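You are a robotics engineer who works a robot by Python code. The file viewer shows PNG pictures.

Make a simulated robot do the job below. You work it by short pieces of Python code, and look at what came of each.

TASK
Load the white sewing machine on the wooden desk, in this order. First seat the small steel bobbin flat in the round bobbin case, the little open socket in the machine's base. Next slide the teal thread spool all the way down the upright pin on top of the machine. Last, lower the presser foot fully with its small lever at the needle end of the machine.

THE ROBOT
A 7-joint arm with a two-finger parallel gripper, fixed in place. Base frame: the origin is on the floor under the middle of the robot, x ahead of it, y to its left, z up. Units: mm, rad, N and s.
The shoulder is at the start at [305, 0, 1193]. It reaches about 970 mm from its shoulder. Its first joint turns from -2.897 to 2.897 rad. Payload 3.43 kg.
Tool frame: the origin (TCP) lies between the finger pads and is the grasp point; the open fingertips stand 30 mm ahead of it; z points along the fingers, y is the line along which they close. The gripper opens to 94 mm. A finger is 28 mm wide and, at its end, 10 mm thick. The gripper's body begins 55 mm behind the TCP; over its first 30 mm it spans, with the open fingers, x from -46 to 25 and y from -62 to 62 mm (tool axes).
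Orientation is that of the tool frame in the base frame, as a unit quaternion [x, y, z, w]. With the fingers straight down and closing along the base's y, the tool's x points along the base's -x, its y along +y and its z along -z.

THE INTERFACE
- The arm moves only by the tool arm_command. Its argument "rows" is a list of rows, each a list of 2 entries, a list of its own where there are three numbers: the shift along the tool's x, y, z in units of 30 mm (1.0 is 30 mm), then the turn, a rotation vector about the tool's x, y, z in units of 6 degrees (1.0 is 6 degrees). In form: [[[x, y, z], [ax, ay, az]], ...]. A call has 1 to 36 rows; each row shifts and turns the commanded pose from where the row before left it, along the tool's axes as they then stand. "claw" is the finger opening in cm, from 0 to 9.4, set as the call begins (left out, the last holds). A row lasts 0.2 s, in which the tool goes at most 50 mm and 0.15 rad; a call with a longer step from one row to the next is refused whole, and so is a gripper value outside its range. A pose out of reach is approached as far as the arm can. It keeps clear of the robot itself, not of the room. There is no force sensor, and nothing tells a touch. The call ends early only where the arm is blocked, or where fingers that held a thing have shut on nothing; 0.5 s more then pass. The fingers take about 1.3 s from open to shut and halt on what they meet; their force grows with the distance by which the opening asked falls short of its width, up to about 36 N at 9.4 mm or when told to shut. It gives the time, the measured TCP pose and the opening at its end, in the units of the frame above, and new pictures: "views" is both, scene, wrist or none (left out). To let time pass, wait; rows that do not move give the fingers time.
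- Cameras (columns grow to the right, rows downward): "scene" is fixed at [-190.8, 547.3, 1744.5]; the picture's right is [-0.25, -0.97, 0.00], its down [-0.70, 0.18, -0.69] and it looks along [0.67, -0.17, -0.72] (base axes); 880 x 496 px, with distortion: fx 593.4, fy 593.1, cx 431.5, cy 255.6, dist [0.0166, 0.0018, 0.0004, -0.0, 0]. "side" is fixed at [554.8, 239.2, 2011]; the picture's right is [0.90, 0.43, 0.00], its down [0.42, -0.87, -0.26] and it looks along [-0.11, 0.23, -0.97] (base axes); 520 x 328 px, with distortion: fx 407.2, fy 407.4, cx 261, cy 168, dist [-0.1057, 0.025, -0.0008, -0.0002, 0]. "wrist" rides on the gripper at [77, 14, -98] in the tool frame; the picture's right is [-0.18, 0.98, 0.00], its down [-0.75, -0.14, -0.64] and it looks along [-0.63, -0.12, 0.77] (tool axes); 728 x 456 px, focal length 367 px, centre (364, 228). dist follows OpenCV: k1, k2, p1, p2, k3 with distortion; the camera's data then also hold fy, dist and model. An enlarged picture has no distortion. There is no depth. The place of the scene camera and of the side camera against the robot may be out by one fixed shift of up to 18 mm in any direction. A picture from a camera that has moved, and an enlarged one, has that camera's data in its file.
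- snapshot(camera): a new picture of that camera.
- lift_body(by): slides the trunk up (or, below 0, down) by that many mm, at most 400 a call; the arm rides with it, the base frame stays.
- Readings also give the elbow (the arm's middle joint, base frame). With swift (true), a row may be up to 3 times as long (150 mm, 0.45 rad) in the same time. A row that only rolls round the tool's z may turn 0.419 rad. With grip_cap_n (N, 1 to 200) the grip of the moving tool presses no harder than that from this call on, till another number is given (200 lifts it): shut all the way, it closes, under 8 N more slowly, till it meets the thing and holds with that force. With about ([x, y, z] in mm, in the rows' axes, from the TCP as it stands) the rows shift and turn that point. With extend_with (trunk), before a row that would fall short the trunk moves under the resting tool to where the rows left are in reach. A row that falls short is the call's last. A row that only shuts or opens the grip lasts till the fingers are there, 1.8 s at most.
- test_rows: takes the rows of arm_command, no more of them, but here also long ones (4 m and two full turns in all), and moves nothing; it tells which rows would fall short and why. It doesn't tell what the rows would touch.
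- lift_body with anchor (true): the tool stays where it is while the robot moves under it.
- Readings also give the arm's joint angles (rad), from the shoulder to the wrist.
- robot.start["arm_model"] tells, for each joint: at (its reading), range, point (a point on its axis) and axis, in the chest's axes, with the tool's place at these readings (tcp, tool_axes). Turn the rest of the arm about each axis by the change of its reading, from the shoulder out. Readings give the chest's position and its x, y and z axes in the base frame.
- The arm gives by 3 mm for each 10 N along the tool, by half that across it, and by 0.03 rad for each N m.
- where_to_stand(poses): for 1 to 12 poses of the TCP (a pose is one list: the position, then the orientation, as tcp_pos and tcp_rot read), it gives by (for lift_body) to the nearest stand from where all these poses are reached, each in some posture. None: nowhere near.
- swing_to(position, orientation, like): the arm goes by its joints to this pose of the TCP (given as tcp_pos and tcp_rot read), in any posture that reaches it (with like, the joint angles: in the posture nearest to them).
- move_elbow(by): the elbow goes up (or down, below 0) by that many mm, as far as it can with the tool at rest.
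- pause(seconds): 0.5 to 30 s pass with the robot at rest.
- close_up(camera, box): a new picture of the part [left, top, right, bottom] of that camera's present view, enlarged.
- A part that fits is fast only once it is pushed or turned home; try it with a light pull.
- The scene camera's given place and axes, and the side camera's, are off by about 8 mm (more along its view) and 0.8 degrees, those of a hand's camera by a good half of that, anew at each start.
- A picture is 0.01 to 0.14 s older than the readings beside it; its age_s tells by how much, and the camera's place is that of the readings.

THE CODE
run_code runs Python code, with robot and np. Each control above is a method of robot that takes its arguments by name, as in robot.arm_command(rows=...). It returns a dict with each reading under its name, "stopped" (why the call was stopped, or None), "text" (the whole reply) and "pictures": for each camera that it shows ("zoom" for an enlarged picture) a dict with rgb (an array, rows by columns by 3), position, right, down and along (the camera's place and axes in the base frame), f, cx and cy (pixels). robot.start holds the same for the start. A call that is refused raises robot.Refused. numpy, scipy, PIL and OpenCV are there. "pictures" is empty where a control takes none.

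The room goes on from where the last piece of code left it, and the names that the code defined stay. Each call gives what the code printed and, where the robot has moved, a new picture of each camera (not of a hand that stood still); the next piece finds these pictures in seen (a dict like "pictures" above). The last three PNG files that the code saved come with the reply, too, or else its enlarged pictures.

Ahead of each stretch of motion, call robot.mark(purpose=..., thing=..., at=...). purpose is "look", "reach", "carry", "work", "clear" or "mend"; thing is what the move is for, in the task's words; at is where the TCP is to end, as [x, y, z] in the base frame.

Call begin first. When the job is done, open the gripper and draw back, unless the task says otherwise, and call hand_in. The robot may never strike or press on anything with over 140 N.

Request:
begin()

```text
The code runs in /workdir/runs/start0.
clock: 0.0
tcp_pos: [606.2, 342.2, 1308.5]
tcp_rot: [0.0, 1.0, -0.002, 0.0]
opening: 94.1
joint angles: [0.002, 1.92, -1.038, 1.712, 2.035, -2.011, 1.911]
elbow: [677.4, 34.0, 1346.6]
trunk travel left (down, up): [-308.0, 182.0]
chest position: [307.1, -0.5, 1191.0]
chest axes: [[1.0, 0.0, -0.0016], [0.0, 1.0, -0.0006], [0.0016, 0.0006, 1.0]]
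at 0 s; pictures: scene, wrist, side
```

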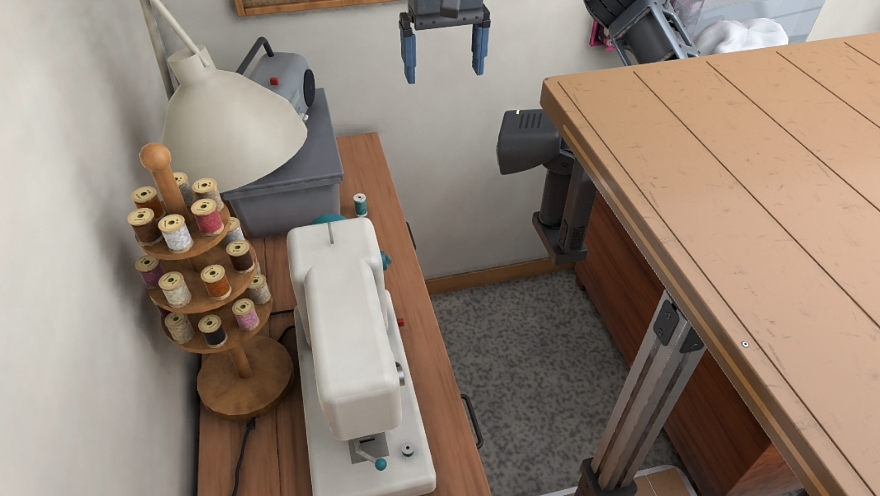

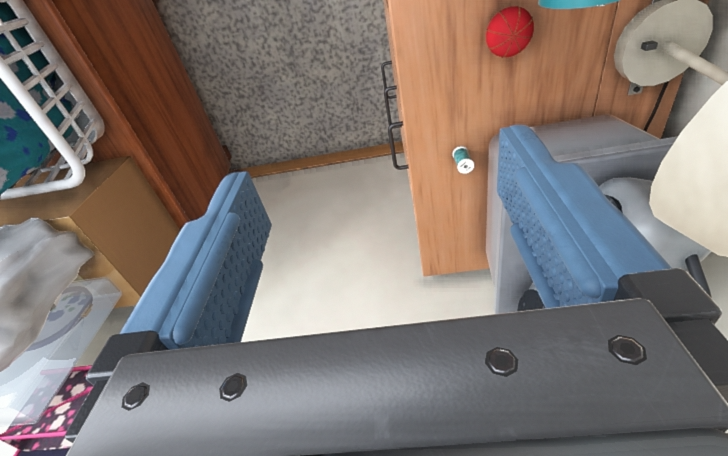

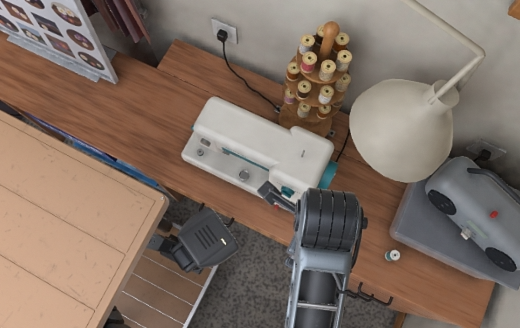

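```python
import json
print({k:v for k,v in robot.start.items() if k not in('pictures',)})
for k,p in robot.start['pictures'].items():
    print(k,{a:b for a,b in p.items() if a!='rgb'})
z1=robot.close_up(camera='scene',box=[320,390,460,490])
z2=robot.close_up(camera='side',box=[170,90,350,210])
z3=robot.close_up(camera='scene',box=[280,180,420,280])
```

```text
{'stopped': None, 'text': 'clock: 0.0\ntcp_pos: [606.2, 342.2, 1308.5]\ntcp_rot: [0.0, 1.0, -0.002, 0.0]\nopening: 94.1\njoint angles: [0.002, 1.92, -1.038, 1.712, 2.035, -2.011, 1.911]\nelbow: [677.4, 34.0, 1346.6]\ntrunk travel left (down, up): [-308.0, 182.0]\nchest position: [307.1, -0.5, 1191.0]\nchest axes: [[1.0, 0.0, -0.0016], [0.0, 1.0, -0.0006], [0.0016, 0.0006, 1.0]]', 'clock': 0.0, 'tcp_pos': [606.2, 342.2, 1308.5], 'tcp_rot': [0.0, 1.0, -0.002, 0.0], 'opening': 94.1, 'joint angles': [0.002, 1.92, -1.038, 1.712, 2.035, -2.011, 1.911], 'elbow': [677.4, 34.0, 1346.6], 'trunk travel left (down, up)': [-308.0, 182.0], 'chest position': [307.1, -0.5, 1191.0], 'chest axes': [[1.0, 0.0, -0.0016], [0.0, 1.0, -0.0006], [0.0016, 0.0006, 1.0]], 'arm_model': {'at': [0.00244, 1.91916, -1.03812, 1.71234, 2.03436, -2.00992, 1.91166], 'range': [[-2.86234, 2.86234], [-1.46608, 2.16421], [-2.56563, 2.56563], [0.03491, 2.56563], [-2.86234, 2.86234], [-2.00713, 2.00713], [-3.00197, 3.00197]], 'point': [[-2.0, -0.8, 101.3], [-1.9, -0.7, 1.3], [111.7, -1.0, 42.8], [369.8, 31.9, 158.1], [370.6, 134.1, 222.5], [297.0, 341.3, 325.6], [297.2, 341.3, 255.6]], 'axis': [[0.0016, 0.0006, -1.0], [-0.0024, -1.0, -0.0006], [0.9394, -0.0025, 0.3428], [-0.2966, -0.5076, 0.8089], [-0.3028, 0.8533, 0.4245], [0.9427, 0.3335, 0.0021], [0.0022, 0.0, -1.0]], 'slides': [False, False, False, False, False, False, False], 'tcp': [297.5, 341.3,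 120.6], 'tool_axes': [[-1.0, 0.0008, -0.0022], [0.0008, 1.0, 0.0], [0.0022, 0.0, -1.0]]}}
scene {'position': array([-190.8,  547.3, 1744.5]), 'right': array([-0.248 , -0.9688,  0.    ]), 'down': array([-0.6968,  0.1784, -0.6947]), 'along': array([ 0.673 , -0.1723, -0.7193]), 'f': 593.4, 'cx': 431.5, 'cy': 255.6, 'fy': 593.1, 'dist': array([ 0.0166,  0.0018,  0.0004, -0.    ,  0.    ]), 'model': 'radial', 'age_s': 0.046}
wrist {'position': array([ 529.4,  358.6, 1407.3]), 'right': array([ 0.1833,  0.9831, -0.001 ]), 'down': array([ 0.7538, -0.14  ,  0.6419]), 'along': array([ 0.631 , -0.1184, -0.7667]), 'f': 367.0, 'cx': 364.0, 'cy': 228.0, 'age_s': 0.026}
side {'position': array([ 554.8,  239.2, 2011. ]), 'right': array([0.9024, 0.4308, 0.    ]), 'down': array([ 0.4164, -0.8721, -0.2569]), 'along': array([-0.1107,  0.2318, -0.9664]), 'f': 407.2, 'cx': 261.0, 'cy': 168.0, 'fy': 407.4, 'dist': array([-0.1057,  0.025 , -0.0008, -0.0002,  0.    ]), 'model': 'radial', 'age_s': 0.038}
at 0 s; pictures: 002_zoom.png, 003_zoom.png, 004_zoom.png
```

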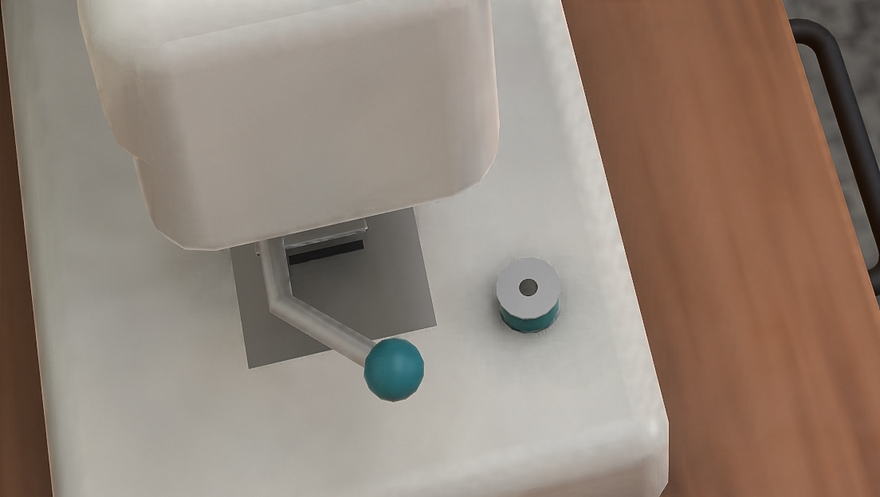

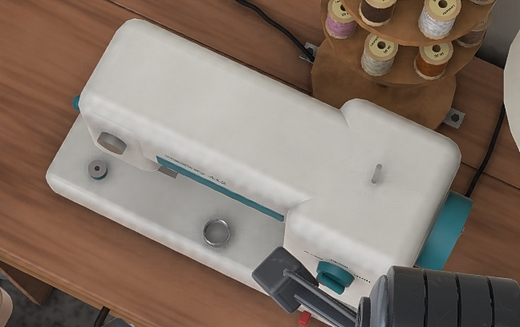

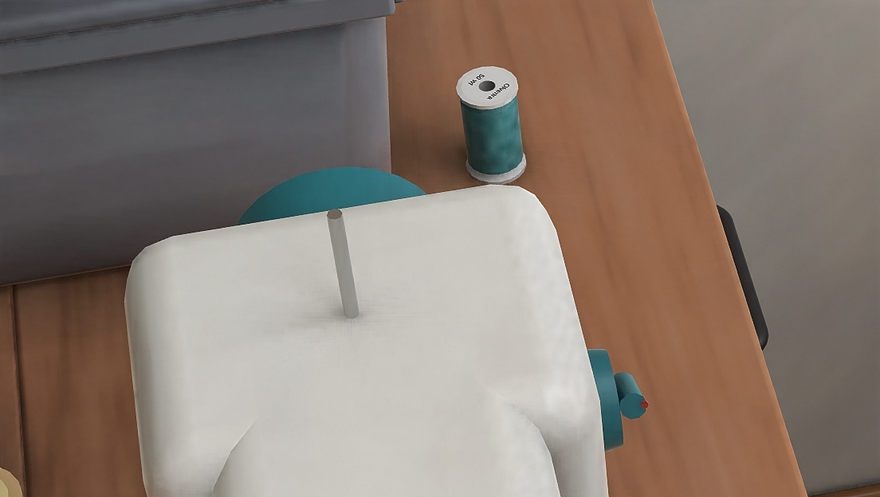

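```python
from PIL import Image
import cv2
def P(z): 
    return z['pictures']['zoom']
print({a:b for a,b in P(z1).items() if a!='rgb'})
z4=robot.close_up(camera='side',box=[175,115,262,170])
z5=robot.close_up(camera='side',box=[230,135,317,190])
z6=robot.close_up(camera='side',box=[350,228,437,283])
for i,z in enumerate((z4,z5,z6)):
    im=Image.fromarray(P(z)['rgb']); im=im.resize((im.width*2,im.height*2),Image.BICUBIC); im.save(f'a{i}.png')
```

```text
{'position': array([-190.8,  547.3, 1744.5]), 'right': array([-0.248 , -0.9688,  0.    ]), 'down': array([-0.6968,  0.1784, -0.6947]), 'along': array([ 0.673 , -0.1723, -0.7193]), 'f': 2965.6, 'cx': 646.9, 'cy': -670.9, 'age_s': 0.046}
at 0 s; pictures: a0.png, a1.png, a2.png
```

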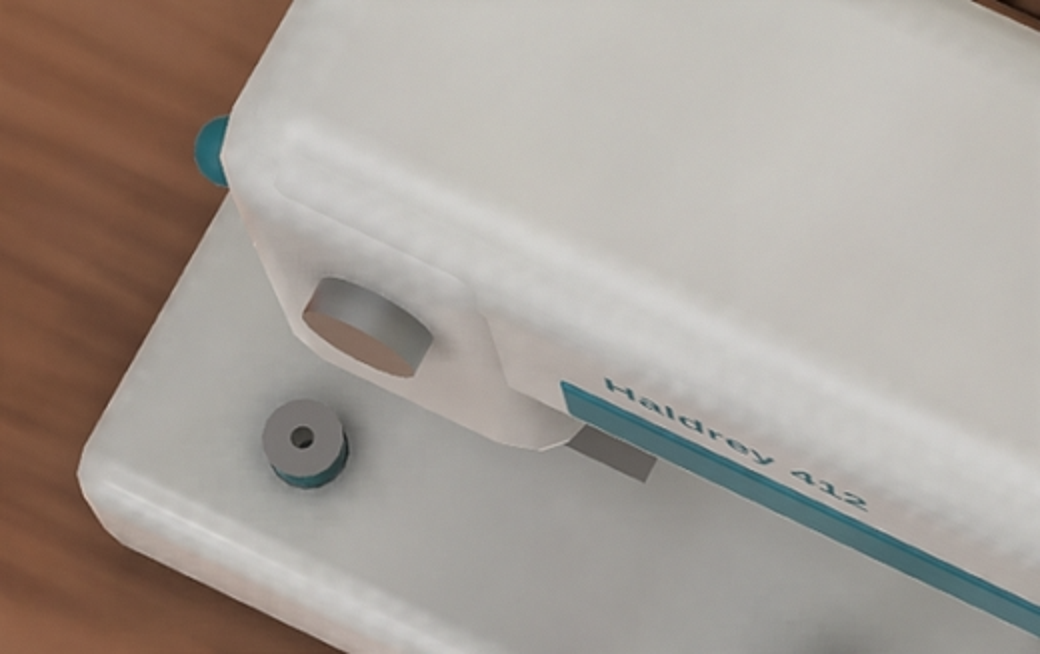

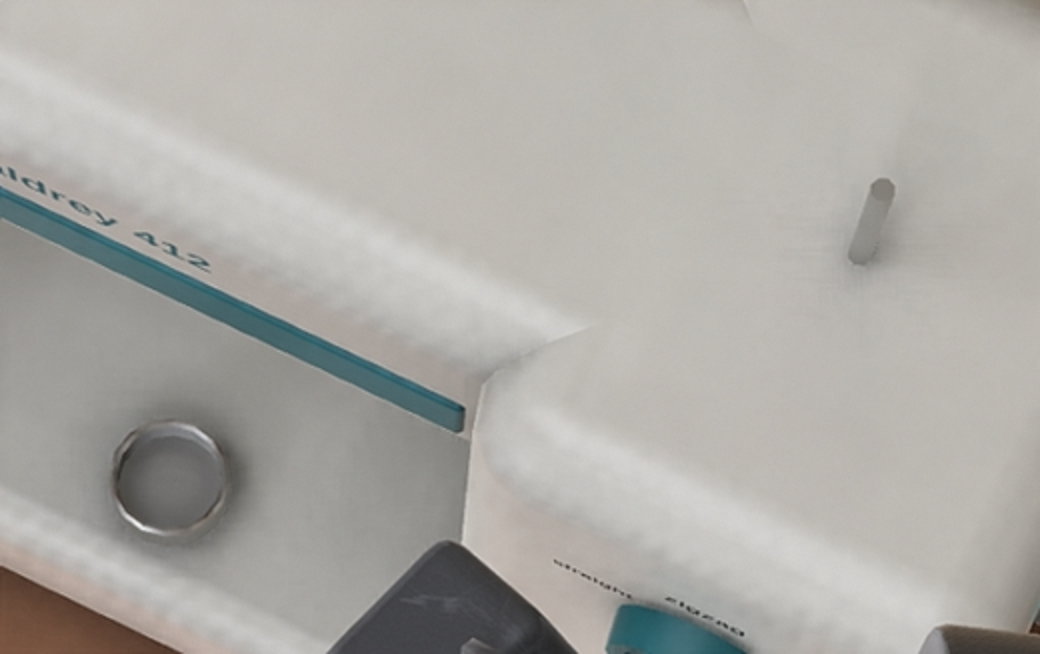

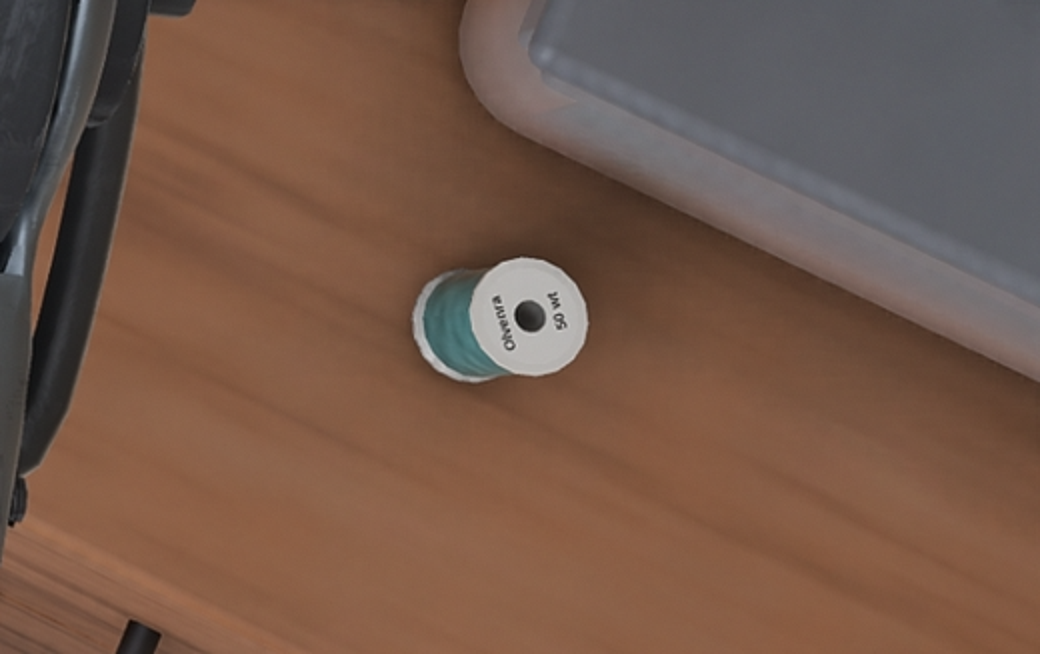

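```python
np.set_printoptions(precision=1,suppress=True)
def ray(p,u,v):
    x=(u-p['cx'])/p['f']; y=(v-p['cy'])/p.get('fy',p['f'])
    if 'dist' in p:
        K=np.array([[p['f'],0,p['cx']],[0,p['fy'],p['cy']],[0,0,1]])
        x,y=cv2.undistortPoints(np.array([[[u,v]]],float),K,np.array(p['dist']))[0,0]
    d=x*np.array(p['right'])+y*np.array(p['down'])+np.array(p['along'])
    return np.array(p['position'],float),d/np.linalg.norm(d)
def tri(*rs):
    A=np.zeros((3,3));b=np.zeros(3)
    for o,d in rs:
        M=np.eye(3)-np.outer(d,d);A+=M;b+=M@o
    X=np.linalg.solve(A,b)
    return X,[round(float(np.linalg.norm(np.cross(X-o,d))),1) for o,d in rs]
def onz(r,z):
    o,d=r; return o+d*(z-o[2])/d[2]
def proj(p,X):
    q=np.array(X,float)-p['position']; z=q@p['along']; x=q@p['right']/z; y=q@p['down']/z
    if 'dist' in p:
        k=p['dist'];r2=x*x+y*y;s=1+k[0]*r2+k[1]*r2*r2;x*=s;y*=s
    return np.array([p['cx']+p['f']*x,p['cy']+p.get('fy',p['f'])*y])
print('bob',tri(ray(P(z1),528,287),ray(P(z4),301/2,436/2)))
print('knob',tri(ray(P(z1),394,369),ray(P(z4),230/2,151/2)))
print('pintop',tri(ray(P(z3),335,214),ray(P(z5),882/2,187/2)))
print('pinbase',tri(ray(P(z3),351,315),ray(P(z5),860/2,255/2)))
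print('spool',tri(ray(P(z3),487,86),ray(P(z6),529/2,316/2)))
z7=robot.close_up(camera='wrist',box=[400,120,521,196])
z8=robot.close_up(camera='scene',box=[380,0,520,100])
z9=robot.close_up(camera='scene',box=[260,200,480,496])
```

```text
bob (array([237.8, 479.2, 863.5]), [2.9, 2.9])
knob (array([201. , 526.4, 908.3]), [2.9, 2.9])
pintop (array([ 522.7,  535.8, 1101.4]), [2.7, 2.7])
pinbase (array([ 523. ,  535.9, 1055.4]), [2.4, 2.4])
spool (array([875. , 449.5, 846.2]), [2.3, 2.3])
at 0 s; pictures: 008_zoom.png, 009_zoom.png, 010_zoom.png
```

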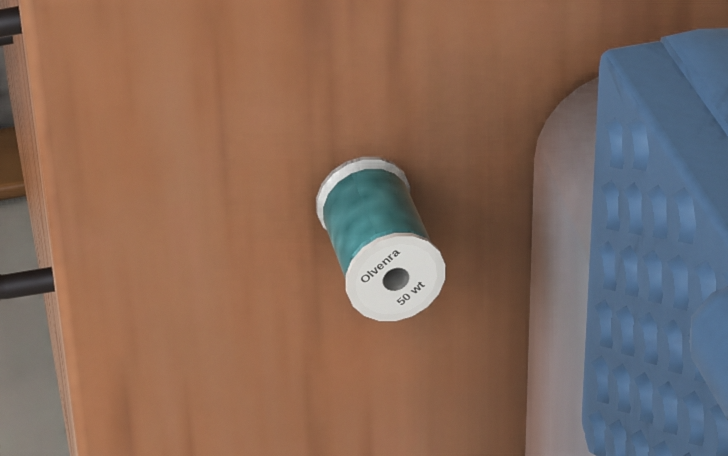

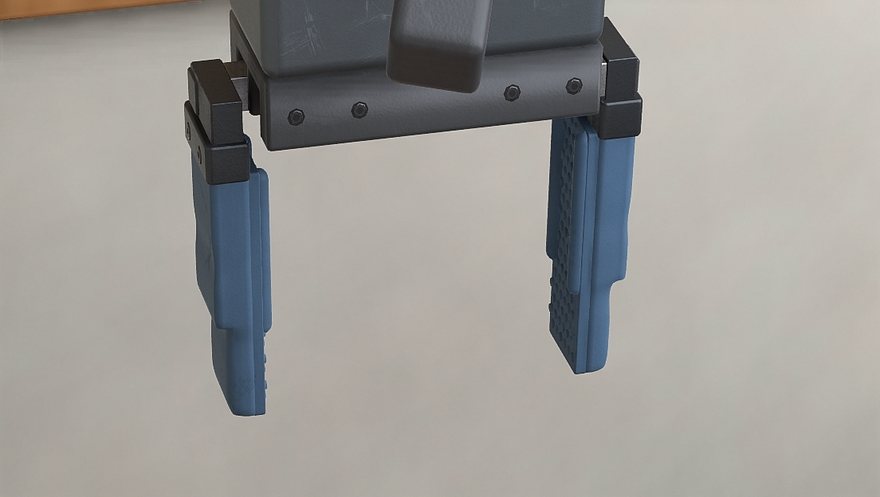

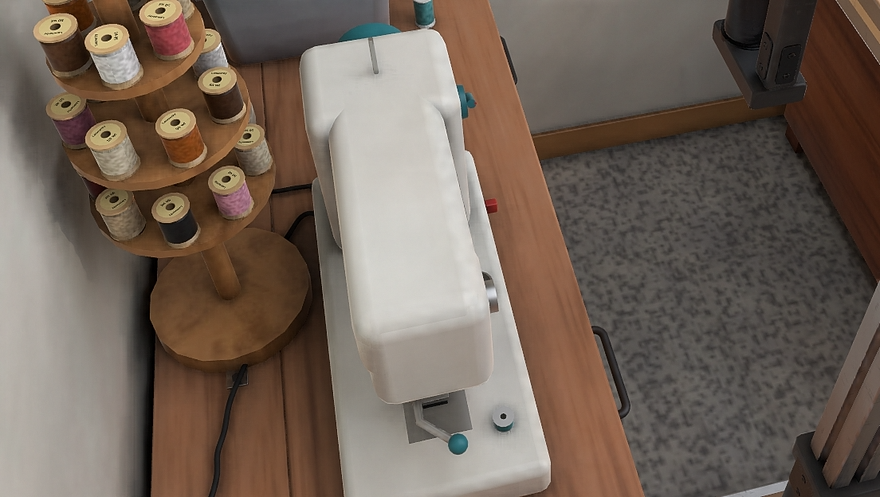

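```python
S=robot.start['pictures']
print('spool3',tri(ray(P(z3),487,86),ray(P(z6),529/2,316/2),ray(P(z7),396,278)))
print('spool w+side',tri(ray(P(z6),529/2,316/2),ray(P(z7),396,278)))
print('spool w+scene',tri(ray(P(z3),487,86),ray(P(z7),396,278)))
print('furn corner',tri(ray(S['scene'],545,80),ray(S['side'],167,198)))
for s in (1,-1):
  for sx in (1,-1):
    print(proj(P(z8),[606.2+sx*14,342.2+s*47,1308.5-30]))
zb=852
for n,p,u,v,z in [('socket',z5,169/2,477/2,zb+6),('bed FL',z4,85/2,490/2,zb),('bedfront',z5,200/2,610/2,zb),
  ('plate1',z1,248,368,zb),('plate2',z1,437,325,zb),('plate3',z4,645/2,483/2,zb),('bededge',z1,575,50,zb),('bedcorner',z1,665,430,zb),
  ('armtop',z4,280/2,140/2,1050),('armtop2',z5,480/2,380/2,1040),('stripe1',z4,562/2,385/2,1000),('stripe2',z5,462/2,410/2,1000)]:
    print(n,onz(ray(P(p),u,v),z))
print('dial',tri(ray(P(z9),495,293),ray(P(z4),358/2,345/2)))
print('knob2',tri(ray(P(z9),472,102),ray(P(z2),332,282)))
print('red',tri(ray(P(z9),494,205),ray(P(z2),304,320)))
print('head bottom corner',tri(ray(P(z1),480,185),ray(P(z4),300/2,340/2)))
```

```text
spool3 (array([873. , 456. , 854.8]), [10.2, 5.9, 15.3])
spool w+side (array([868.5, 457.2, 872.2]), [10.1, 10.1])
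spool w+scene (array([865.8, 458.4, 863. ]), [12.5, 12.5])
furn corner (array([ 372.3,  275.9, 1397.6]), [5.6, 5.6])
[191.2 394.1]
[211.  440.5]
[485.9 355.8]
[511.5 400.5]
socket [387.3 475.1 858. ]
bed FL [193.4 448.5 852. ]
bedfront [408.1 449.5 852. ]
plate1 [237.8 566.3 852. ]
plate2 [237.  506.2 852. ]
plate3 [319.2 510.6 852. ]
bededge [321.3 441.3 852. ]
bedcorner [186.2 445.  852. ]
armtop [ 255.6  498.7 1050. ]
armtop2 [ 463.   484.4 1040. ]
stripe1 [ 322.7  488.2 1000. ]
stripe2 [ 458.5  486.7 1000. ]
dial (array([ 279.2,  472.6, 1007.8]), [2.7, 2.7])
knob2 (array([524.2, 446.3, 990.2]), [5.3, 5.3])
red (array([510.1, 430.4, 827.7]), [3.8, 3.8])
head bottom corner (array([243.5, 489.2, 923.1]), [1.2, 1.2])
at 0 s; pictures: none, as the robot has not moved
```

```python
from scipy.spatial.transform import Rotation as Rot, Slerp
print('lamp',tri(ray(S['scene'],235,135),ray(S['side'],403,132)))
print('lamp top',tri(ray(S['scene'],188,55),ray(S['side'],447,93)))
print('robot head',tri(ray(S['scene'],518,112),ray(S['side'],223,242)))
print('rack top',tri(ray(S['scene'],155,157),ray(S['side'],331,29)))
def Rt(t,camtop=True,yaw=0):
    s,c=np.sin(np.radians(t)),np.cos(np.radians(t))
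    z=np.array([0,s,-c]); x=np.array([0,c,s])*(1 if camtop else -1); y=np.cross(z,x)
    return Rot.from_euler('z',yaw,degrees=True)*Rot.from_matrix(np.c_[x,y,z])
st=robot.start
def onerow(p0,R0,p1,R1):
    return [list(R0.inv().apply(np.array(p1)-p0)/30),list((R0.inv()*R1).as_rotvec()/np.radians(6))]
p0=np.array(st['tcp_pos']);R0=Rot.from_quat(st['tcp_rot'])
for ct in (True,False):
    R1=Rt(45,ct); p1=np.array([238,420,960.]); p2=np.array([238,485,890.]); p3=np.array([387,485,890.])
    r=robot.test_rows(rows=[onerow(p0,R0,p1,R1),onerow(p1,R1,p2,R1),onerow(p2,R1,p3,R1)])
    print(ct,r['text'])
    print(robot.where_to_stand(poses=[list(p)+list(R1.as_quat()) for p in (p1,p2,p3)])['text'])
z10=robot.close_up(camera='side',box=[240,165,370,247])
z11=robot.close_up(camera='side',box=[130,170,380,328])
z12=robot.close_up(camera='scene',box=[380,0,880,282])
```

```text
lamp (array([ 709.3,  657.4, 1162.4]), [2.3, 2.3])
lamp top (array([ 734.9,  699.1, 1300.8]), [2.5, 2.5])
robot head (array([ 469. ,  258.9, 1293.7]), [3.4, 3.4])
rack top (array([ 475.8,  731.2, 1299.7]), [1.4, 1.4])
True would fall short: row 1, 2, 3 (row 1: the arm would meet the robot's body; short by 341.0 mm and 1.134 rad; another posture of the arm reaches the last pose; with extend_with the robot looks for a place from which the rows are in reach)
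by: 0.0
False would fall short: row 1, 2, 3 (row 1: the arm would meet the robot's body; short by 356.0 mm and 1.204 rad; another posture of the arm reaches the last pose; with extend_with the robot looks for a place from which the rows are in reach)
by: 0.0
at 0 s; pictures: scene, wrist, side, 015_zoom.png, 016_zoom.png, 017_zoom.png
```

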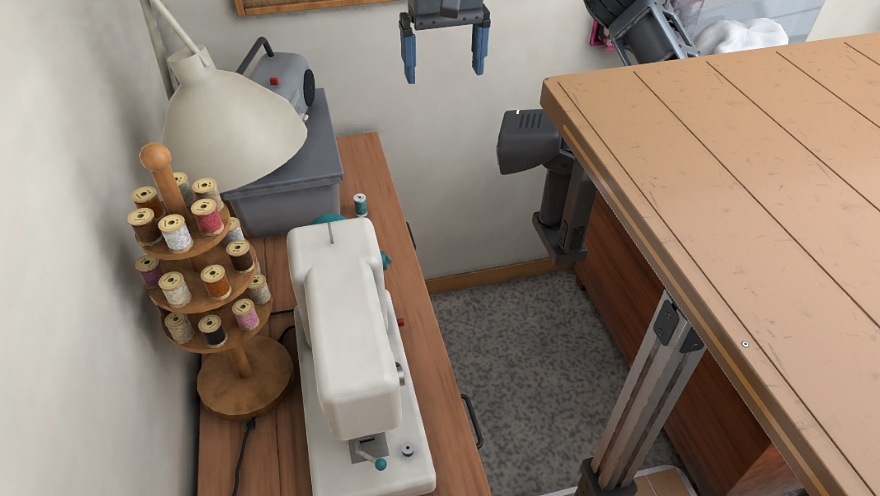

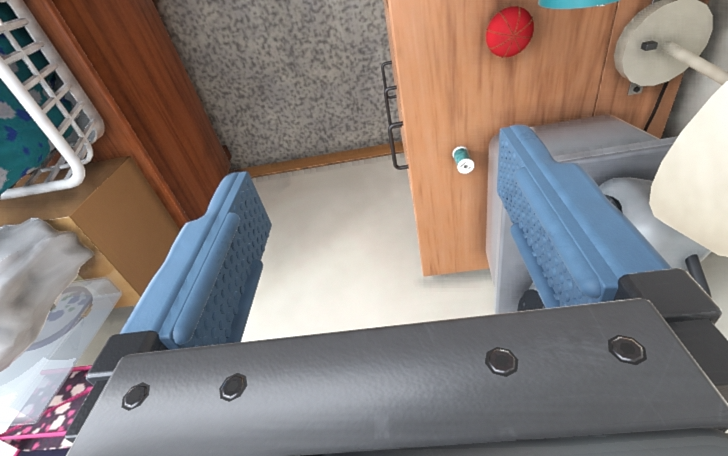

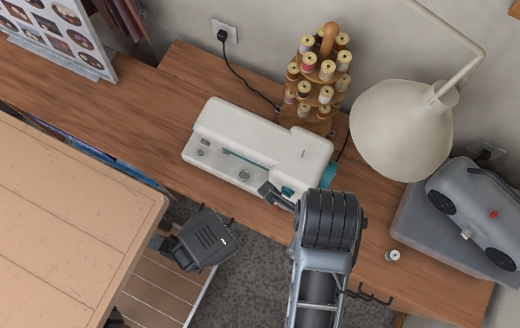

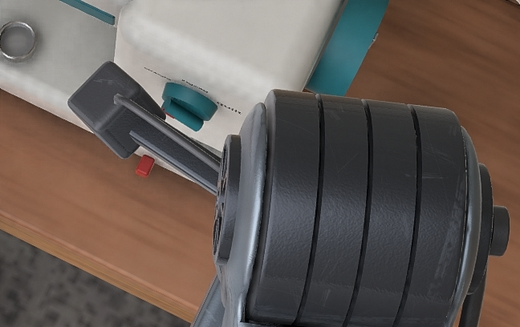

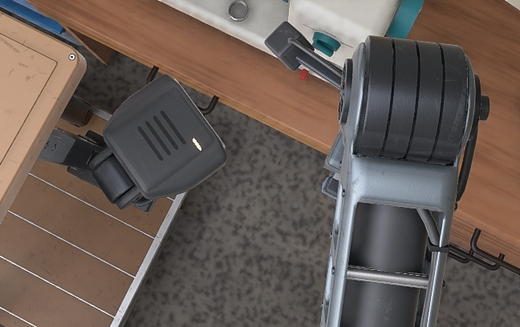

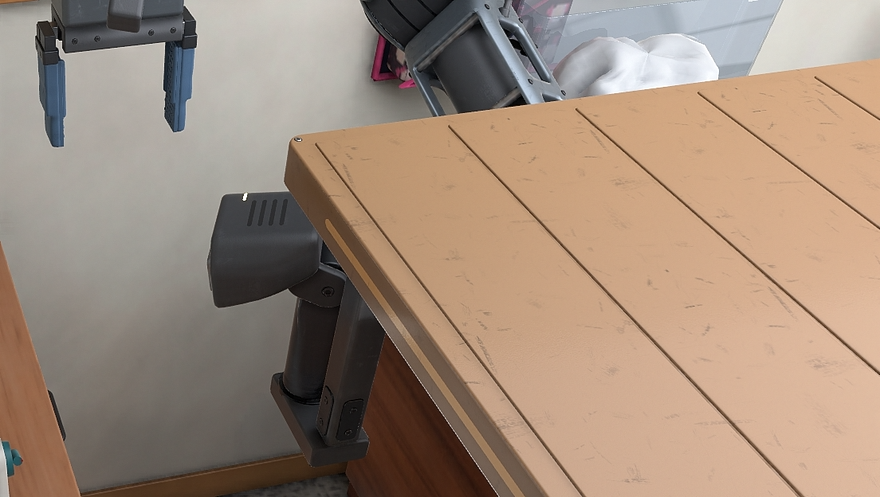

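```python
from scipy.optimize import least_squares
AM=st['arm_model']; qa=np.array(AM['at']); QR=np.array(AM['range']); PT=np.array(AM['point']); AX=np.array(AM['axis']); AX/=np.linalg.norm(AX,axis=1)[:,None]
CH=np.array(st['chest position']); CA=np.array(st['chest axes']).T
def fk(q,dz=0):
    R=np.eye(3);t=np.zeros(3);pts=[]
    for i in range(7):
        pts.append(R@PT[i]+t)
        Ri=Rot.from_rotvec(AX[i]*(q[i]-qa[i])).as_matrix()
        t=t+R@(PT[i]-Ri@PT[i]);R=R@Ri
    pts.append(R@np.array(AM['tcp'])+t)
    pts=np.array(pts)@CA.T+CH+[0,0,dz]
    return pts,Rot.from_matrix(CA@R@np.array(AM['tool_axes']).T)
q0=np.array(st['joint angles'])
print(fk(q0)[0])
def ik(p,R,qs,dz=0,w=1.0):
    def f(q):
        pts,Rq=fk(q,dz)
        return np.r_[pts[-1]-p,300*(Rq.inv()*R).as_rotvec(),w*(q-qs)]
    s=least_squares(f,np.clip(qs,QR[:,0]+1e-3,QR[:,1]-1e-3),bounds=(QR[:,0],QR[:,1]))
    return s.x,np.linalg.norm(s.fun[:6])
print('head pivot',tri(ray(P(z12),328,290),ray(P(z11),97,160)))
for z in (1100,1120,1140,1160): print(onz(ray(P(z12),310,465),z),onz(ray(P(z12),368,455),z),onz(ray(P(z12),272,385),z))
print('col top',onz(ray(S['scene'],680,310),1365))
for z in (300,500,700,900): print('col',onz(ray(S['scene'],608,480),z))
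rng=np.random.default_rng(0)
np.set_printoptions(precision=2,suppress=True,linewidth=160)
for ct in (True,False):
    print(ct)
    for k in range(14):
        qs=q0 if k==0 else rng.uniform(QR[:,0],QR[:,1])
        q,e=ik(np.array([238,485,890.]),Rt(45,ct),qs)
        if e<1: print(q,fk(q)[0][3].round())
```

```text
[[ 305.3   -1.2 1292.3]
 [ 305.2   -1.2 1192.3]
 [ 418.8   -1.4 1233.7]
 [ 677.    31.7 1348.8]
 [ 677.8  133.9 1413.2]
 [ 604.3  341.1 1516.3]
 [ 604.4  341.  1446.3]
 [ 604.6  340.8 1311.3]]
head pivot (array([ 390.5,  213. , 1252.5]), [0.2, 0.2])
[ 350.5  219.8 1100. ] [ 349.1  167.5 1100. ] [ 452.2  214.6 1100. ]
[ 333.7  229.9 1120. ] [ 332.4  179.2 1120. ] [ 432.2  224.9 1120. ]
[ 316.9  240.1 1140. ] [ 315.6  191.  1140. ] [ 412.3  235.3 1140. ]
[ 300.1  250.3 1160. ] [ 298.9  202.8 1160. ] [ 392.3  245.6 1160. ]
col top [  54.4  275.6 1365. ]
col [305.6 -30.  300. ]
col [236.8  49.9 500. ]
col [168.1 129.9 700. ]
col [ 99.4 209.8 900. ]
True
[ 0.16 -0.4  -1.72  2.31  2.86  1.55 -0.28] [151.  63. 824.]
[ 1.99 -0.13  2.49  2.31 -0.11 -1.64 -2.93] [317.  83. 797.]
[ 0.16 -0.4  -1.72  2.31  2.86  1.55 -0.28] [151.  63. 824.]
[ 2.57 -1.03  1.36  2.31 -2.86  1.55  1.23] [570. 216. 977.]
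[-0.57  1.03 -1.78  2.31 -2.86  1.55  1.23] [570. 216. 977.]
[ 2.6  -0.43  1.7   2.31  0.04 -1.65 -2.56] [433. 120. 828.]
[-0.53  0.77 -1.65  2.31  0.18 -1.61 -2.19] [525. 172. 900.]
[ 2.48 -1.32  1.22  2.31  0.36 -1.44 -1.59] [ 587.  267. 1080.]
[-0.64  1.24 -1.88  2.31 -2.8   1.47  1.46] [ 586.  253. 1051.]
[ 0.16 -0.88 -1.43  2.31 -0.39 -1.37  2.36] [  7.  85. 932.]
False
[-0.7   1.41 -1.97  2.31  0.38 -1.4   1.66] [ 584.  282. 1114.]
[ 2.41 -1.47  1.14  2.31  0.39 -1.37  1.72] [ 580.  290. 1134.]
[ 2.41 -1.47  1.14  2.31  0.39 -1.37  1.72] [ 580.  290. 1134.]
[-2.01  0.11  0.26  2.31 -0.15 -1.63  0.1 ] [280.  75. 796.]
[ 0.27 -1.31 -1.23  2.31  2.73  1.17  1.89] [ -56.  138. 1075.]
[ 0.34 -1.47 -1.14  2.31  2.75  1.1   1.7 ] [ -59.  164. 1134.]
[ 2.36 -0.2   2.06  2.31 -0.07 -1.65  0.31] [351.  92. 801.]
[ 1.92 -0.12  2.57  2.31 -0.11 -1.64  0.2 ] [313.  82. 796.]
[ 2.47 -1.34  1.21  2.31  0.37 -1.43  1.57] [ 587.  270. 1086.]
at 0 s; pictures: none, as the robot has not moved
```

```python
from scipy.interpolate import CubicSpline, PchipInterpolator
def path(p0,R0,way,R1,step=35,rstep=0.11,rend=1.0,rstart=0.0,ease=True,nmin=2):
    pts=np.array([p0]+[np.array(w,float) for w in way])
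    d=np.r_[0,np.cumsum(np.maximum(np.linalg.norm(np.diff(pts,axis=0),axis=1),1e-6))]
    sp=PchipInterpolator(d/d[-1],pts) if len(pts)>2 else (lambda s:pts[0]+(pts[1]-pts[0])*s)
    rv=(R0.inv()*R1).as_rotvec()
    n=int(max(nmin,np.ceil(d[-1]/step),np.ceil(np.linalg.norm(rv)/rstep/(rend-rstart))))
    out=[]
    for i in range(1,n+1):
        s=i/n
        if ease: s=0.5*s+0.5*(3*s*s-2*s**3)
        out.append((np.array(sp(s)),R0*Rot.from_rotvec(rv*np.clip((s-rstart)/(rend-rstart),0,1))))
    return out
def rows_of(p0,R0,poses):
    rows=[]
    for p,R in poses:
        rows.append([[float(a) for a in b] for b in onerow(p0,R0,p,R)]);p0,R0=p,R
    return rows
def lim(rows):
    a=np.array(rows);return len(rows),np.linalg.norm(a[:,0],axis=1).max()*30,np.linalg.norm(a[:,1],axis=1).max()*np.radians(6)
print('desk edge',onz(ray(P(z9),560,230),797),onz(ray(P(z9),640,490),797),onz(ray(P(z3),660,20),797))
RB=Rt(42,False)
for way in ([[590,350,1060],[460,395,935],[300,420,925]],[[600,360,1040],[470,400,900],[300,430,910]],[[600,380,1100],[450,410,980],[300,430,950]]):
    ps=path(p0,R0,way,RB,rend=0.7)
    rows=rows_of(p0,R0,ps+[(np.array([238,487,890.]),RB),(np.array([238,487,915.]),RB),(np.array([387,483,915.]),RB)])
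    print(lim(rows[:-3]),robot.test_rows(rows=rows)['text'])
```

```text
desk edge [477.   356.26 797.  ] [164.17 361.31 797.  ] [960.95 348.81 797.  ]
(23, np.float64(37.25254093894678), np.float64(0.13201002116384533)) would fall short: row 6, 7, 8, 9, 10, 11, 12, 13, 14, 15, 16, 17, 18, 19, 20, 21, 22, 23, 24, 25, 26 (row 6: the arm would meet the robot's body; short by 7.0 mm and 0.035 rad; another posture of the arm reaches the last pose; with extend_with the robot looks for a place from which the rows are in reach)
(23, np.float64(40.928590877605345), np.float64(0.13201002116384533)) every row is in reach
(23, np.float64(34.88825777439558), np.float64(0.13201002116384533)) would fall short: row 12, 13, 14, 15, 16, 17, 18, 19, 20, 21, 22, 23, 24, 25, 26 (row 12: the arm would meet the robot's body; short by 12.0 mm and 0.052 rad; another posture of the arm reaches the last pose; with extend_with the robot looks for a place from which the rows are in reach)
at 0 s; pictures: scene, wrist, side
```

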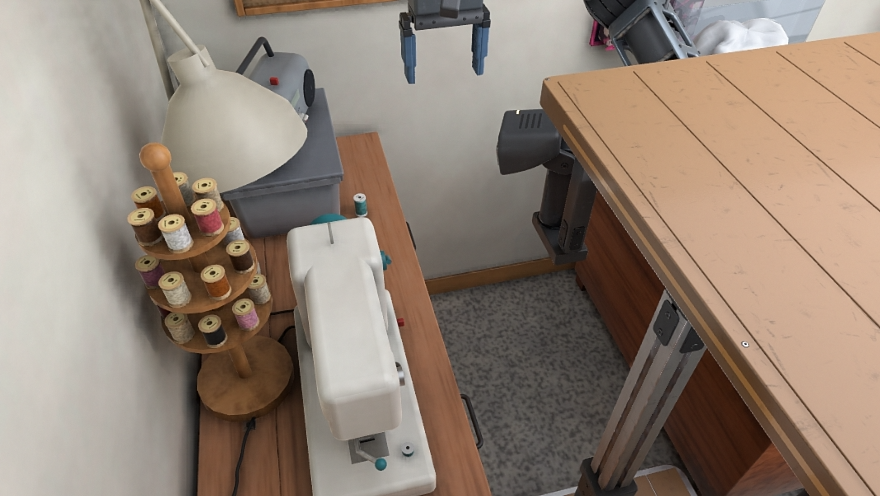

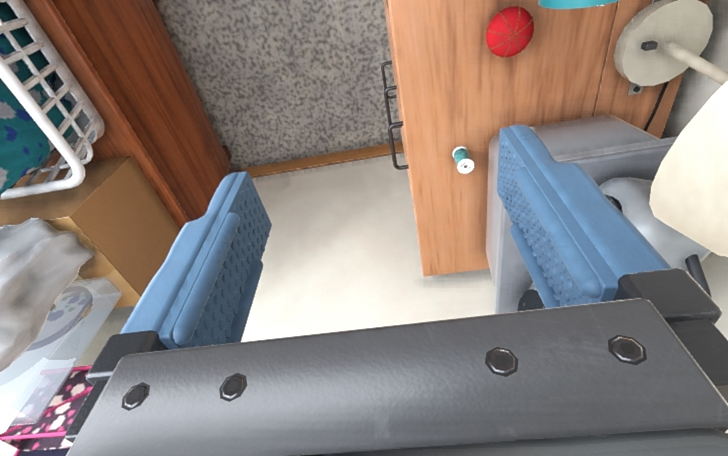

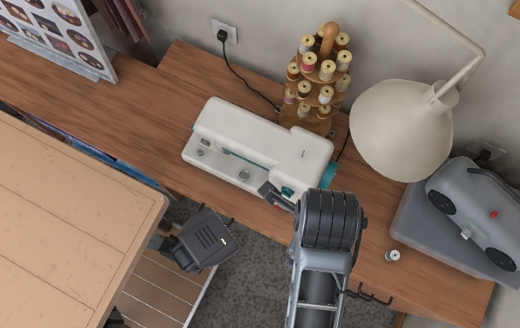

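```python
cur={'p':p0.copy(),'R':R0}
LOG=[]
def go(way,R1=None,claw=None,views='none',test=True,extra=None,**kw):
    pa,Ra=cur['p'],cur['R']
    if R1 is None: R1=Ra
    ps=path(pa,Ra,way,R1,**kw); rows=rows_of(pa,Ra,ps)
    if test:
        t=robot.test_rows(rows=rows)['text']
        if 'every row' not in t:
            print('NOT MOVED',t); return None
    a=dict(rows=rows,views=views)
    if claw is not None: a['claw']=claw
    if extra: a.update(extra)
    r=robot.arm_command(**a)
    cur['p'],cur['R']=ps[-1]
    cur['r']=r; LOG.append(r)
    print(r['text']); print('stopped',r['stopped'],'err',np.array(r['tcp_pos'])-cur['p'],np.degrees((Rot.from_quat(r['tcp_rot'])*cur['R'].inv()).as_rotvec()))
    return r
robot.mark(purpose='reach',thing='small steel bobbin',at=[238,487,890])
r1=go([[600,360,1040],[480,398,908],[400,415,903]],RB,claw=4.5,rend=0.8)
```

```text
clock: 5.2
tcp_pos: [399.5, 417.5, 906.6]
tcp_rot: [-0.659, 0.66, 0.255, 0.256]
opening: 44.9
joint angles: [0.005, 1.084, -1.836, 2.485, 0.485, -1.34, 0.916]
elbow: [655.4, 37.9, 994.2]
joints allow a turn about the tool's z of: [3.142, -0.524]
trunk travel left (down, up): [-308.0, 182.0]
chest position: [306.1, 1.1, 1190.5]
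chest axes: [[1.0, 0.0, -0.0014], [0.0, 1.0, -0.0006], [0.0014, 0.0006, 1.0]]
stopped None err [-0.5  2.5  3.6] [ 0.35 -0.05 -0.1 ]
at 5 s; pictures: scene, wrist, side
```

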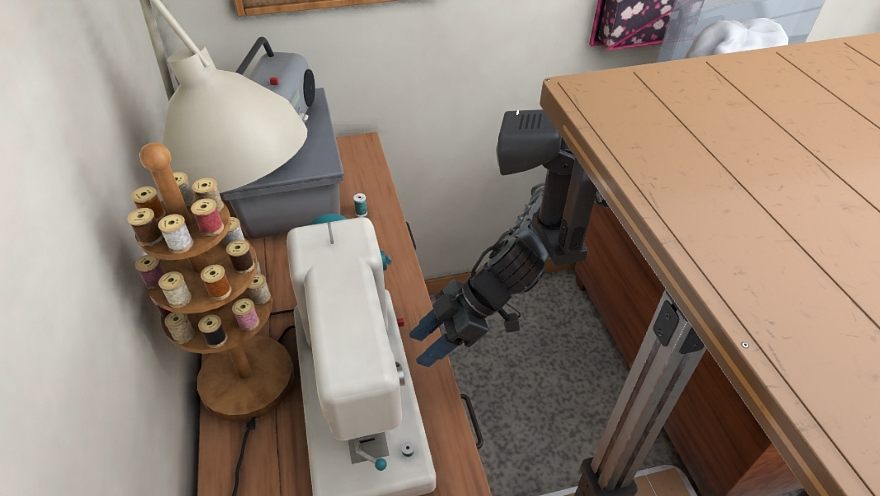

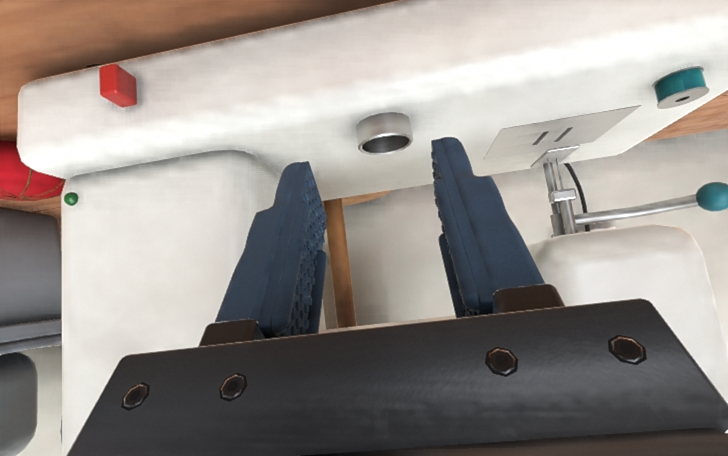

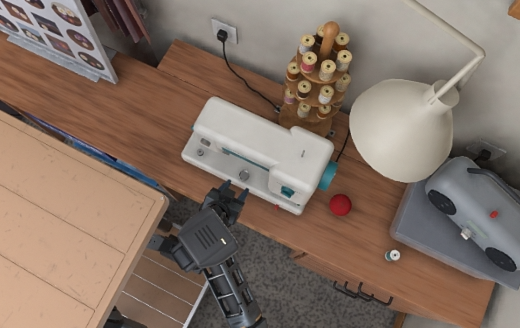

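```python
W1=seen['wrist']; S1=dict(seen)
print({a:b for a,b in W1.items() if a!='rgb'})
w1a=robot.close_up(camera='wrist',box=[270,80,480,212])
w1b=robot.close_up(camera='wrist',box=[470,40,728,202])
w1c=robot.close_up(camera='wrist',box=[510,120,728,257])
```

```text
{'position': array([385.3, 294.6, 925.2]), 'right': array([-0.98,  0.14,  0.12]), 'down': array([0.14, 0.12, 0.98]), 'along': array([ 0.12,  0.98, -0.14]), 'f': 367.0, 'cx': 364.0, 'cy': 228.0, 'age_s': 0.052}
at 5 s; pictures: 026_zoom.png, 027_zoom.png, 028_zoom.png
```

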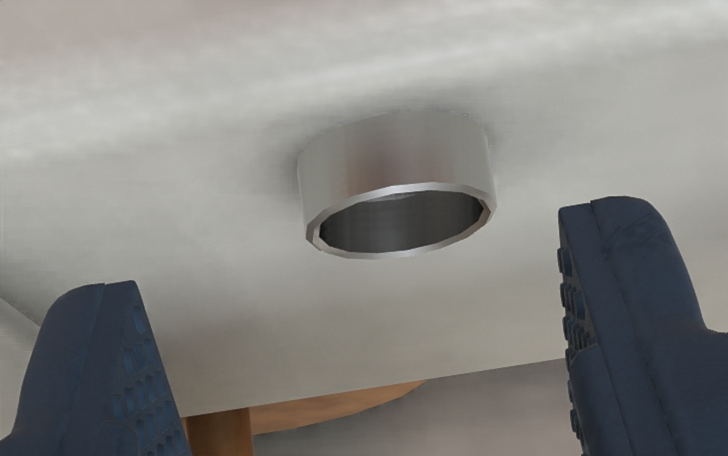

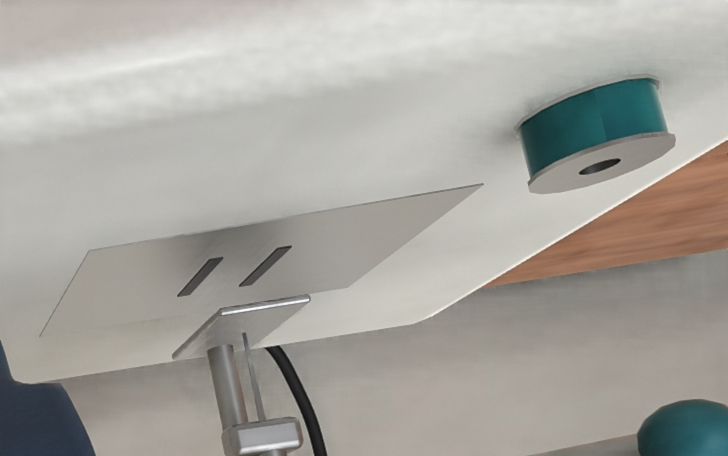

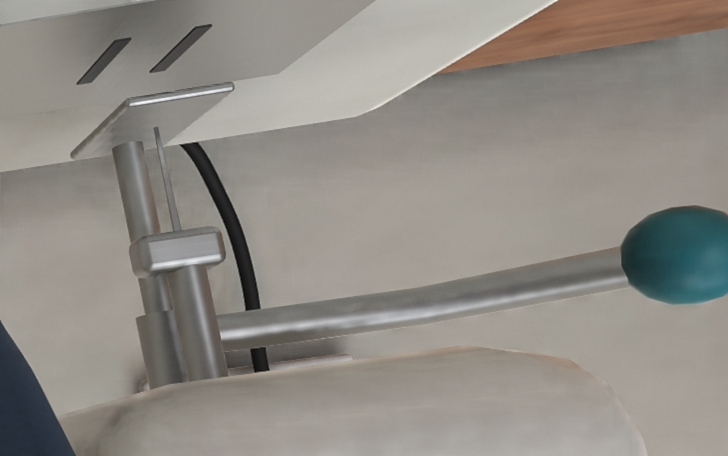

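```python
s1a=robot.close_up(camera='scene',box=[370,295,516,377])
d1a=robot.close_up(camera='side',box=[190,158,277,213])
d1b=robot.close_up(camera='side',box=[260,165,360,228])
```

```text
at 5 s; pictures: 029_zoom.png, 030_zoom.png, 031_zoom.png
```

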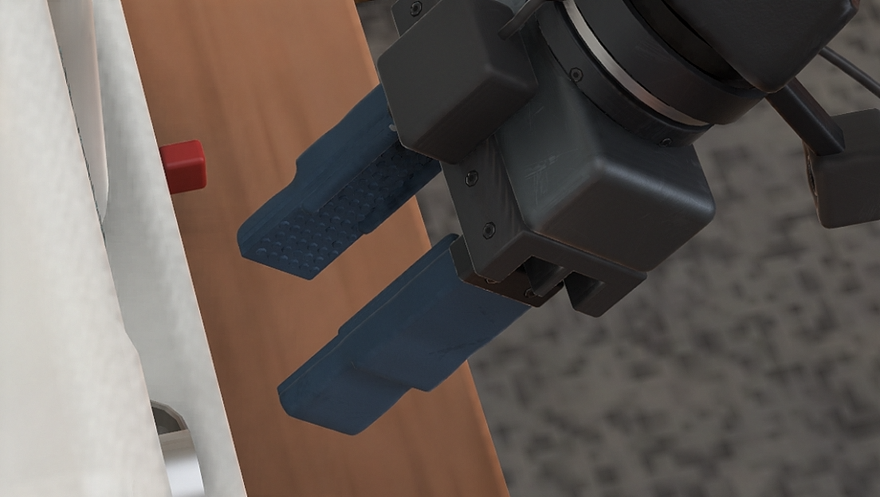

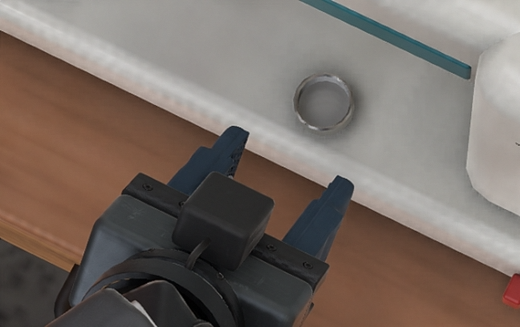

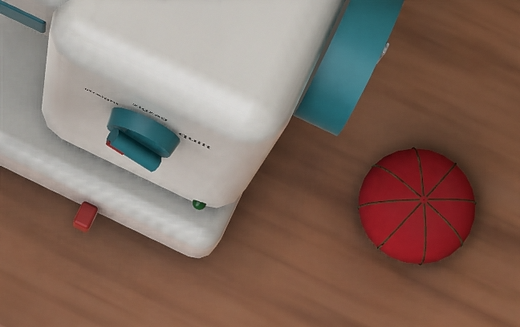

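```python
STOPS={0:st,1:r1}
OBS=[]  # (cam, stop, pic, name, u, v, sigma_px)
def ob(cam,stop,z,name,u,v,s=1.5): OBS.append((cam,stop,P(z) if 'pictures' in z else z,name,u,v,s))
ob('scene',0,z8,('F',1,1),265,414,2.5);ob('scene',0,z8,('F',1,-1),577,373,2.5);ob('scene',0,z8,('F',-1,-1),551,333,3)
ob('wrist',0,S['wrist'],('F',1,-1),246,172);ob('wrist',0,S['wrist'],('F',-1,-1),271,226);ob('wrist',0,z7,('F',1,1),601,50,4)
ob('scene',1,s1a,('F',-1,-1),243,257,2.5);ob('scene',1,s1a,('F',1,-1),310,279,2.5)
ob('side',1,d1a,('F',-1,1),249,132);ob('side',1,d1a,('F',-1,-1),336,176)
ob('wrist',1,w1a,('F',1,-1),134,280,3);ob('wrist',1,w1a,('F',1,1),559,208,3)
ob('scene',0,z1,'bob',528,287,1);ob('side',0,z4,'bob',150.5,218,1);ob('wrist',1,w1b,'bob',600,166.5)
ob('scene',0,z1,'pl2',437,325,1);ob('wrist',1,w1b,'pl2',484,184)
ob('scene',0,z1,'pl1',248,368,1);ob('wrist',1,w1b,'pl1',347,288,2)
ob('side',0,z4,'pl3',322.5,241.5,1);ob('wrist',1,w1b,'pl3',89,250)
ob('scene',0,z1,'knob',394,369,1);ob('wrist',1,w1c,'knob',683,255,4);ob('side',0,z4,'knob',115,75.5,3)
ob('side',1,d1a,'ring',323,102,1);ob('wrist',1,w1a,'ring',401,222,2)
ob('side',1,d1b,'led',199,204,2);ob('wrist',1,W1,'led',71,198,1)
ob('scene',0,z3,'pintop',335,214,1);ob('side',0,z5,'pintop',441,93.5,1)
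ob('scene',0,z3,'pinbase',351,315,2);ob('side',0,z5,'pinbase',430,127.5,2)
ob('scene',0,z3,'spool',487,86,1);ob('side',0,z6,'spool',264.5,158,1);ob('wrist',0,z7,'spool',396,278)
def corr(cam,stop,p,C):
    q=dict(p); M=np.array([p['right'],p['down'],p['along']],float); o=np.array(p['position'],float)
    if cam=='wrist':
        s=STOPS[stop] if not isinstance(stop,dict) else stop
        Rt_=Rot.from_quat(s['tcp_rot']); t=np.array(s['tcp_pos'])
        c=C['wrist']; o=o+Rt_.apply(c[:3]); M=Rot.from_rotvec(Rt_.apply(c[3:])).apply(M)
        if not isinstance(stop,dict) and stop in C:
            e=C[stop]; Re=Rot.from_rotvec(e[3:]); o=t+e[:3]+Re.apply(o-t); M=Re.apply(M)
    else:
        c=C[cam]; o=o+c[:3]+C['shift']; M=Rot.from_rotvec(c[3:]).apply(M)
    q['position']=o;q['right'],q['down'],q['along']=M
    return q
def toolpose(stop,C):
    s=STOPS[stop]; e=C.get(stop,np.zeros(6))
    return np.array(s['tcp_pos'])+e[:3],Rot.from_rotvec(e[3:])*Rot.from_quat(s['tcp_rot'])
def BA(verbose=True,sp=0.4,sr=0.002):
    names=sorted({o[3] for o in OBS if isinstance(o[3],str)})
    blocks=[('shift',np.zeros(3),np.ones(3)*10),('scene',np.zeros(6),np.r_[[6]*3,[0.01]*3]),('side',np.zeros(6),np.r_[[6]*3,[0.01]*3]),('wrist',np.zeros(6),np.r_[[3]*3,[0.006]*3]),('fing',np.array([12,0,30.]),np.array([2,0.7,1.0]))]
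    blocks+=[(k,np.zeros(6),np.r_[[sp]*3,[sr]*3]) for k in STOPS]
    for n in names:
        if n.startswith('T_'): blocks.append((n,np.array([5,0,20.]),np.ones(3)*200))
        else:
            rs=[ray(o[2],o[4],o[5]) for o in OBS if o[3]==n]
            X=tri(*rs)[0] if len(rs)>1 else rs[0][0]+200*rs[0][1]
            blocks.append((n,X,np.ones(3)*500))
    x0=np.concatenate([b[1] for b in blocks]); sg=np.concatenate([b[2] for b in blocks])
    def un(x):
        C={};i=0
        for b in blocks: C[b[0]]=x[i:i+len(b[1])];i+=len(b[1])
        return C
    def f(y):
        C=un(x0+y*sg);r=[];cache={}
        for cam,stop,p,n,u,v,s in OBS:
            if isinstance(n,tuple):
                t,R=toolpose(stop,C);g=C['fing'];X=t+R.apply([n[1]*g[0],n[2]*(STOPS[stop]['opening']/2+g[1]),g[2]])
            elif n.startswith('T_'):
                t,R=toolpose(stop,C);X=t+R.apply(C[n])
            else: X=C[n]
            if id(p) not in cache: cache[id(p)]=corr(cam,stop,p,C)
            r+=list((proj(cache[id(p)],X)-[u,v])/s)
        return np.r_[r,y]
    s=least_squares(f,np.zeros(len(x0)),loss='soft_l1',f_scale=2,x_scale='jac')
    C=un(x0+s.x*sg); SD=un(np.sqrt(np.diag(np.linalg.inv(s.jac.T@s.jac)))*sg)
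    if verbose:
        for k in C:
            v=C[k].copy()
            if len(v)==6: v[3:]=np.degrees(v[3:])
            print(k,v,SD[k][:3])
        for i,o in enumerate(OBS):
            if np.abs(s.fun[2*i:2*i+2]).max()>1.8: print('res',o[0],o[1],o[3],s.fun[2*i:2*i+2]*o[6])
    return C
C=BA()
```

```text
shift [ 2.22  9.57 -9.72] [5.1  5.55 4.98]
scene [ 2.82  2.49 -3.31  0.13 -0.26  0.25] [5.16 4.82 4.81]
side [-1.97  0.67  0.05  0.08 -0.45  0.31] [5.33 4.81 4.76]
wrist [ 0.33 -4.08  4.9   0.3   0.2   0.01] [0.73 0.75 1.33]
fing [13.94  0.89 29.4 ] [0.36 0.28 0.96]
0 [-0.   -0.01  0.03  0.    0.02 -0.02] [0.4  0.39 0.4 ]
1 [-0.   -0.01 -0.02  0.01  0.02  0.01] [0.4  0.39 0.4 ]
bob [246.69 492.32 850.78] [0.82 1.16 1.15]
knob [208.96 539.34 896.56] [1.02 1.31 1.32]
led [574.65 474.87 855.23] [1.26 1.48 1.48]
pinbase [ 529.85  550.27 1045.48] [1.42 0.88 1.72]
pintop [ 529.11  550.03 1091.57] [1.39 0.73 1.48]
pl1 [247.25 582.21 839.82] [0.99 1.22 1.25]
pl2 [246.86 522.11 839.54] [0.87 1.19 1.17]
pl3 [326.76 521.55 839.75] [0.78 1.18 1.07]
ring [396.04 485.15 850.95] [0.62 1.05 1.02]
spool [884.79 466.01 836.47] [3.12 2.15 4.35]
res wrist 0 ('F', 1, -1) [-3.47 -2.95]
res wrist 0 ('F', -1, -1) [-3.32 -1.88]
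res wrist 0 ('F', 1, 1) [-15.35 -12.72]
res wrist 1 ('F', 1, -1) [7.54 9.87]
res wrist 1 ('F', 1, 1) [15.16 10.16]
at 5 s; pictures: none, as the robot has not moved
```

```python
def cmp(s,w):
    R=Rot.from_quat(s['tcp_rot']);t=np.array(s['tcp_pos'])
    pts,Rf=fk(np.array(s['joint angles']))
    M=np.array([w['right'],w['down'],w['along']])
    print('read',t,'fk',pts[-1],'cam-derived',w['position']-R.apply([77,14,-98]),'cam in tool',R.inv().apply(w['position']-t),'cam in fk',Rf.inv().apply(w['position']-pts[-1]))
    print('  rot fk-read',np.degrees((Rf*R.inv()).as_rotvec()))
    with np.printoptions(precision=4): print(R.inv().apply(M).ravel());print(Rf.inv().apply(M).ravel())
cmp(st,S['wrist']);cmp(r1,W1);cmp(r1,P(w1a));
print(w1a['text'])
print(robot.snapshot(camera='wrist')['text'])
```

```text
read [ 606.2  342.2 1308.5] fk [ 604.57  340.78 1311.25] cam-derived [ 606.4   344.21 1309.36] cam in tool [ 76.8   16.   -98.86] cam in fk [ 75.06  17.69 -96.16]
  rot fk-read [ 0.14 -0.06  0.02]
[-0.1833  0.9831 -0.0029 -0.7538 -0.1426 -0.6413 -0.631  -0.1153  0.7672]
[-0.1836  0.983  -0.0004 -0.7544 -0.1413 -0.6409 -0.6301 -0.1174  0.7676]
read [399.5 417.5 906.6] fk [398.83 414.42 906.9 ] cam-derived [399.54 417.5  904.67] cam in tool [ 78.3   13.96 -96.57] cam in fk [ 76.17  13.37 -94.31]
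  rot fk-read [ 0.02 -0.07  0.05]
[-0.1847  0.9829 -0.0005 -0.7532 -0.1418 -0.6423 -0.6314 -0.1183  0.7664]
[-0.1861  0.9826 -0.0007 -0.7533 -0.143  -0.6419 -0.6309 -0.1189  0.7667]
read [399.5 417.5 906.6] fk [398.83 414.42 906.9 ] cam-derived [399.54 417.5  904.67] cam in tool [ 78.3   13.96 -96.57] cam in fk [ 76.17  13.37 -94.31]
  rot fk-read [ 0.02 -0.07  0.05]
[-0.1847  0.9829 -0.0005 -0.7532 -0.1418 -0.6423 -0.6314 -0.1183  0.7664]
[-0.1861  0.9826 -0.0007 -0.7533 -0.143  -0.6419 -0.6309 -0.1189  0.7667]
3.45 times; it has an f, cx and cy of its own
taken
at 5 s; pictures: none, as the robot has not moved
```

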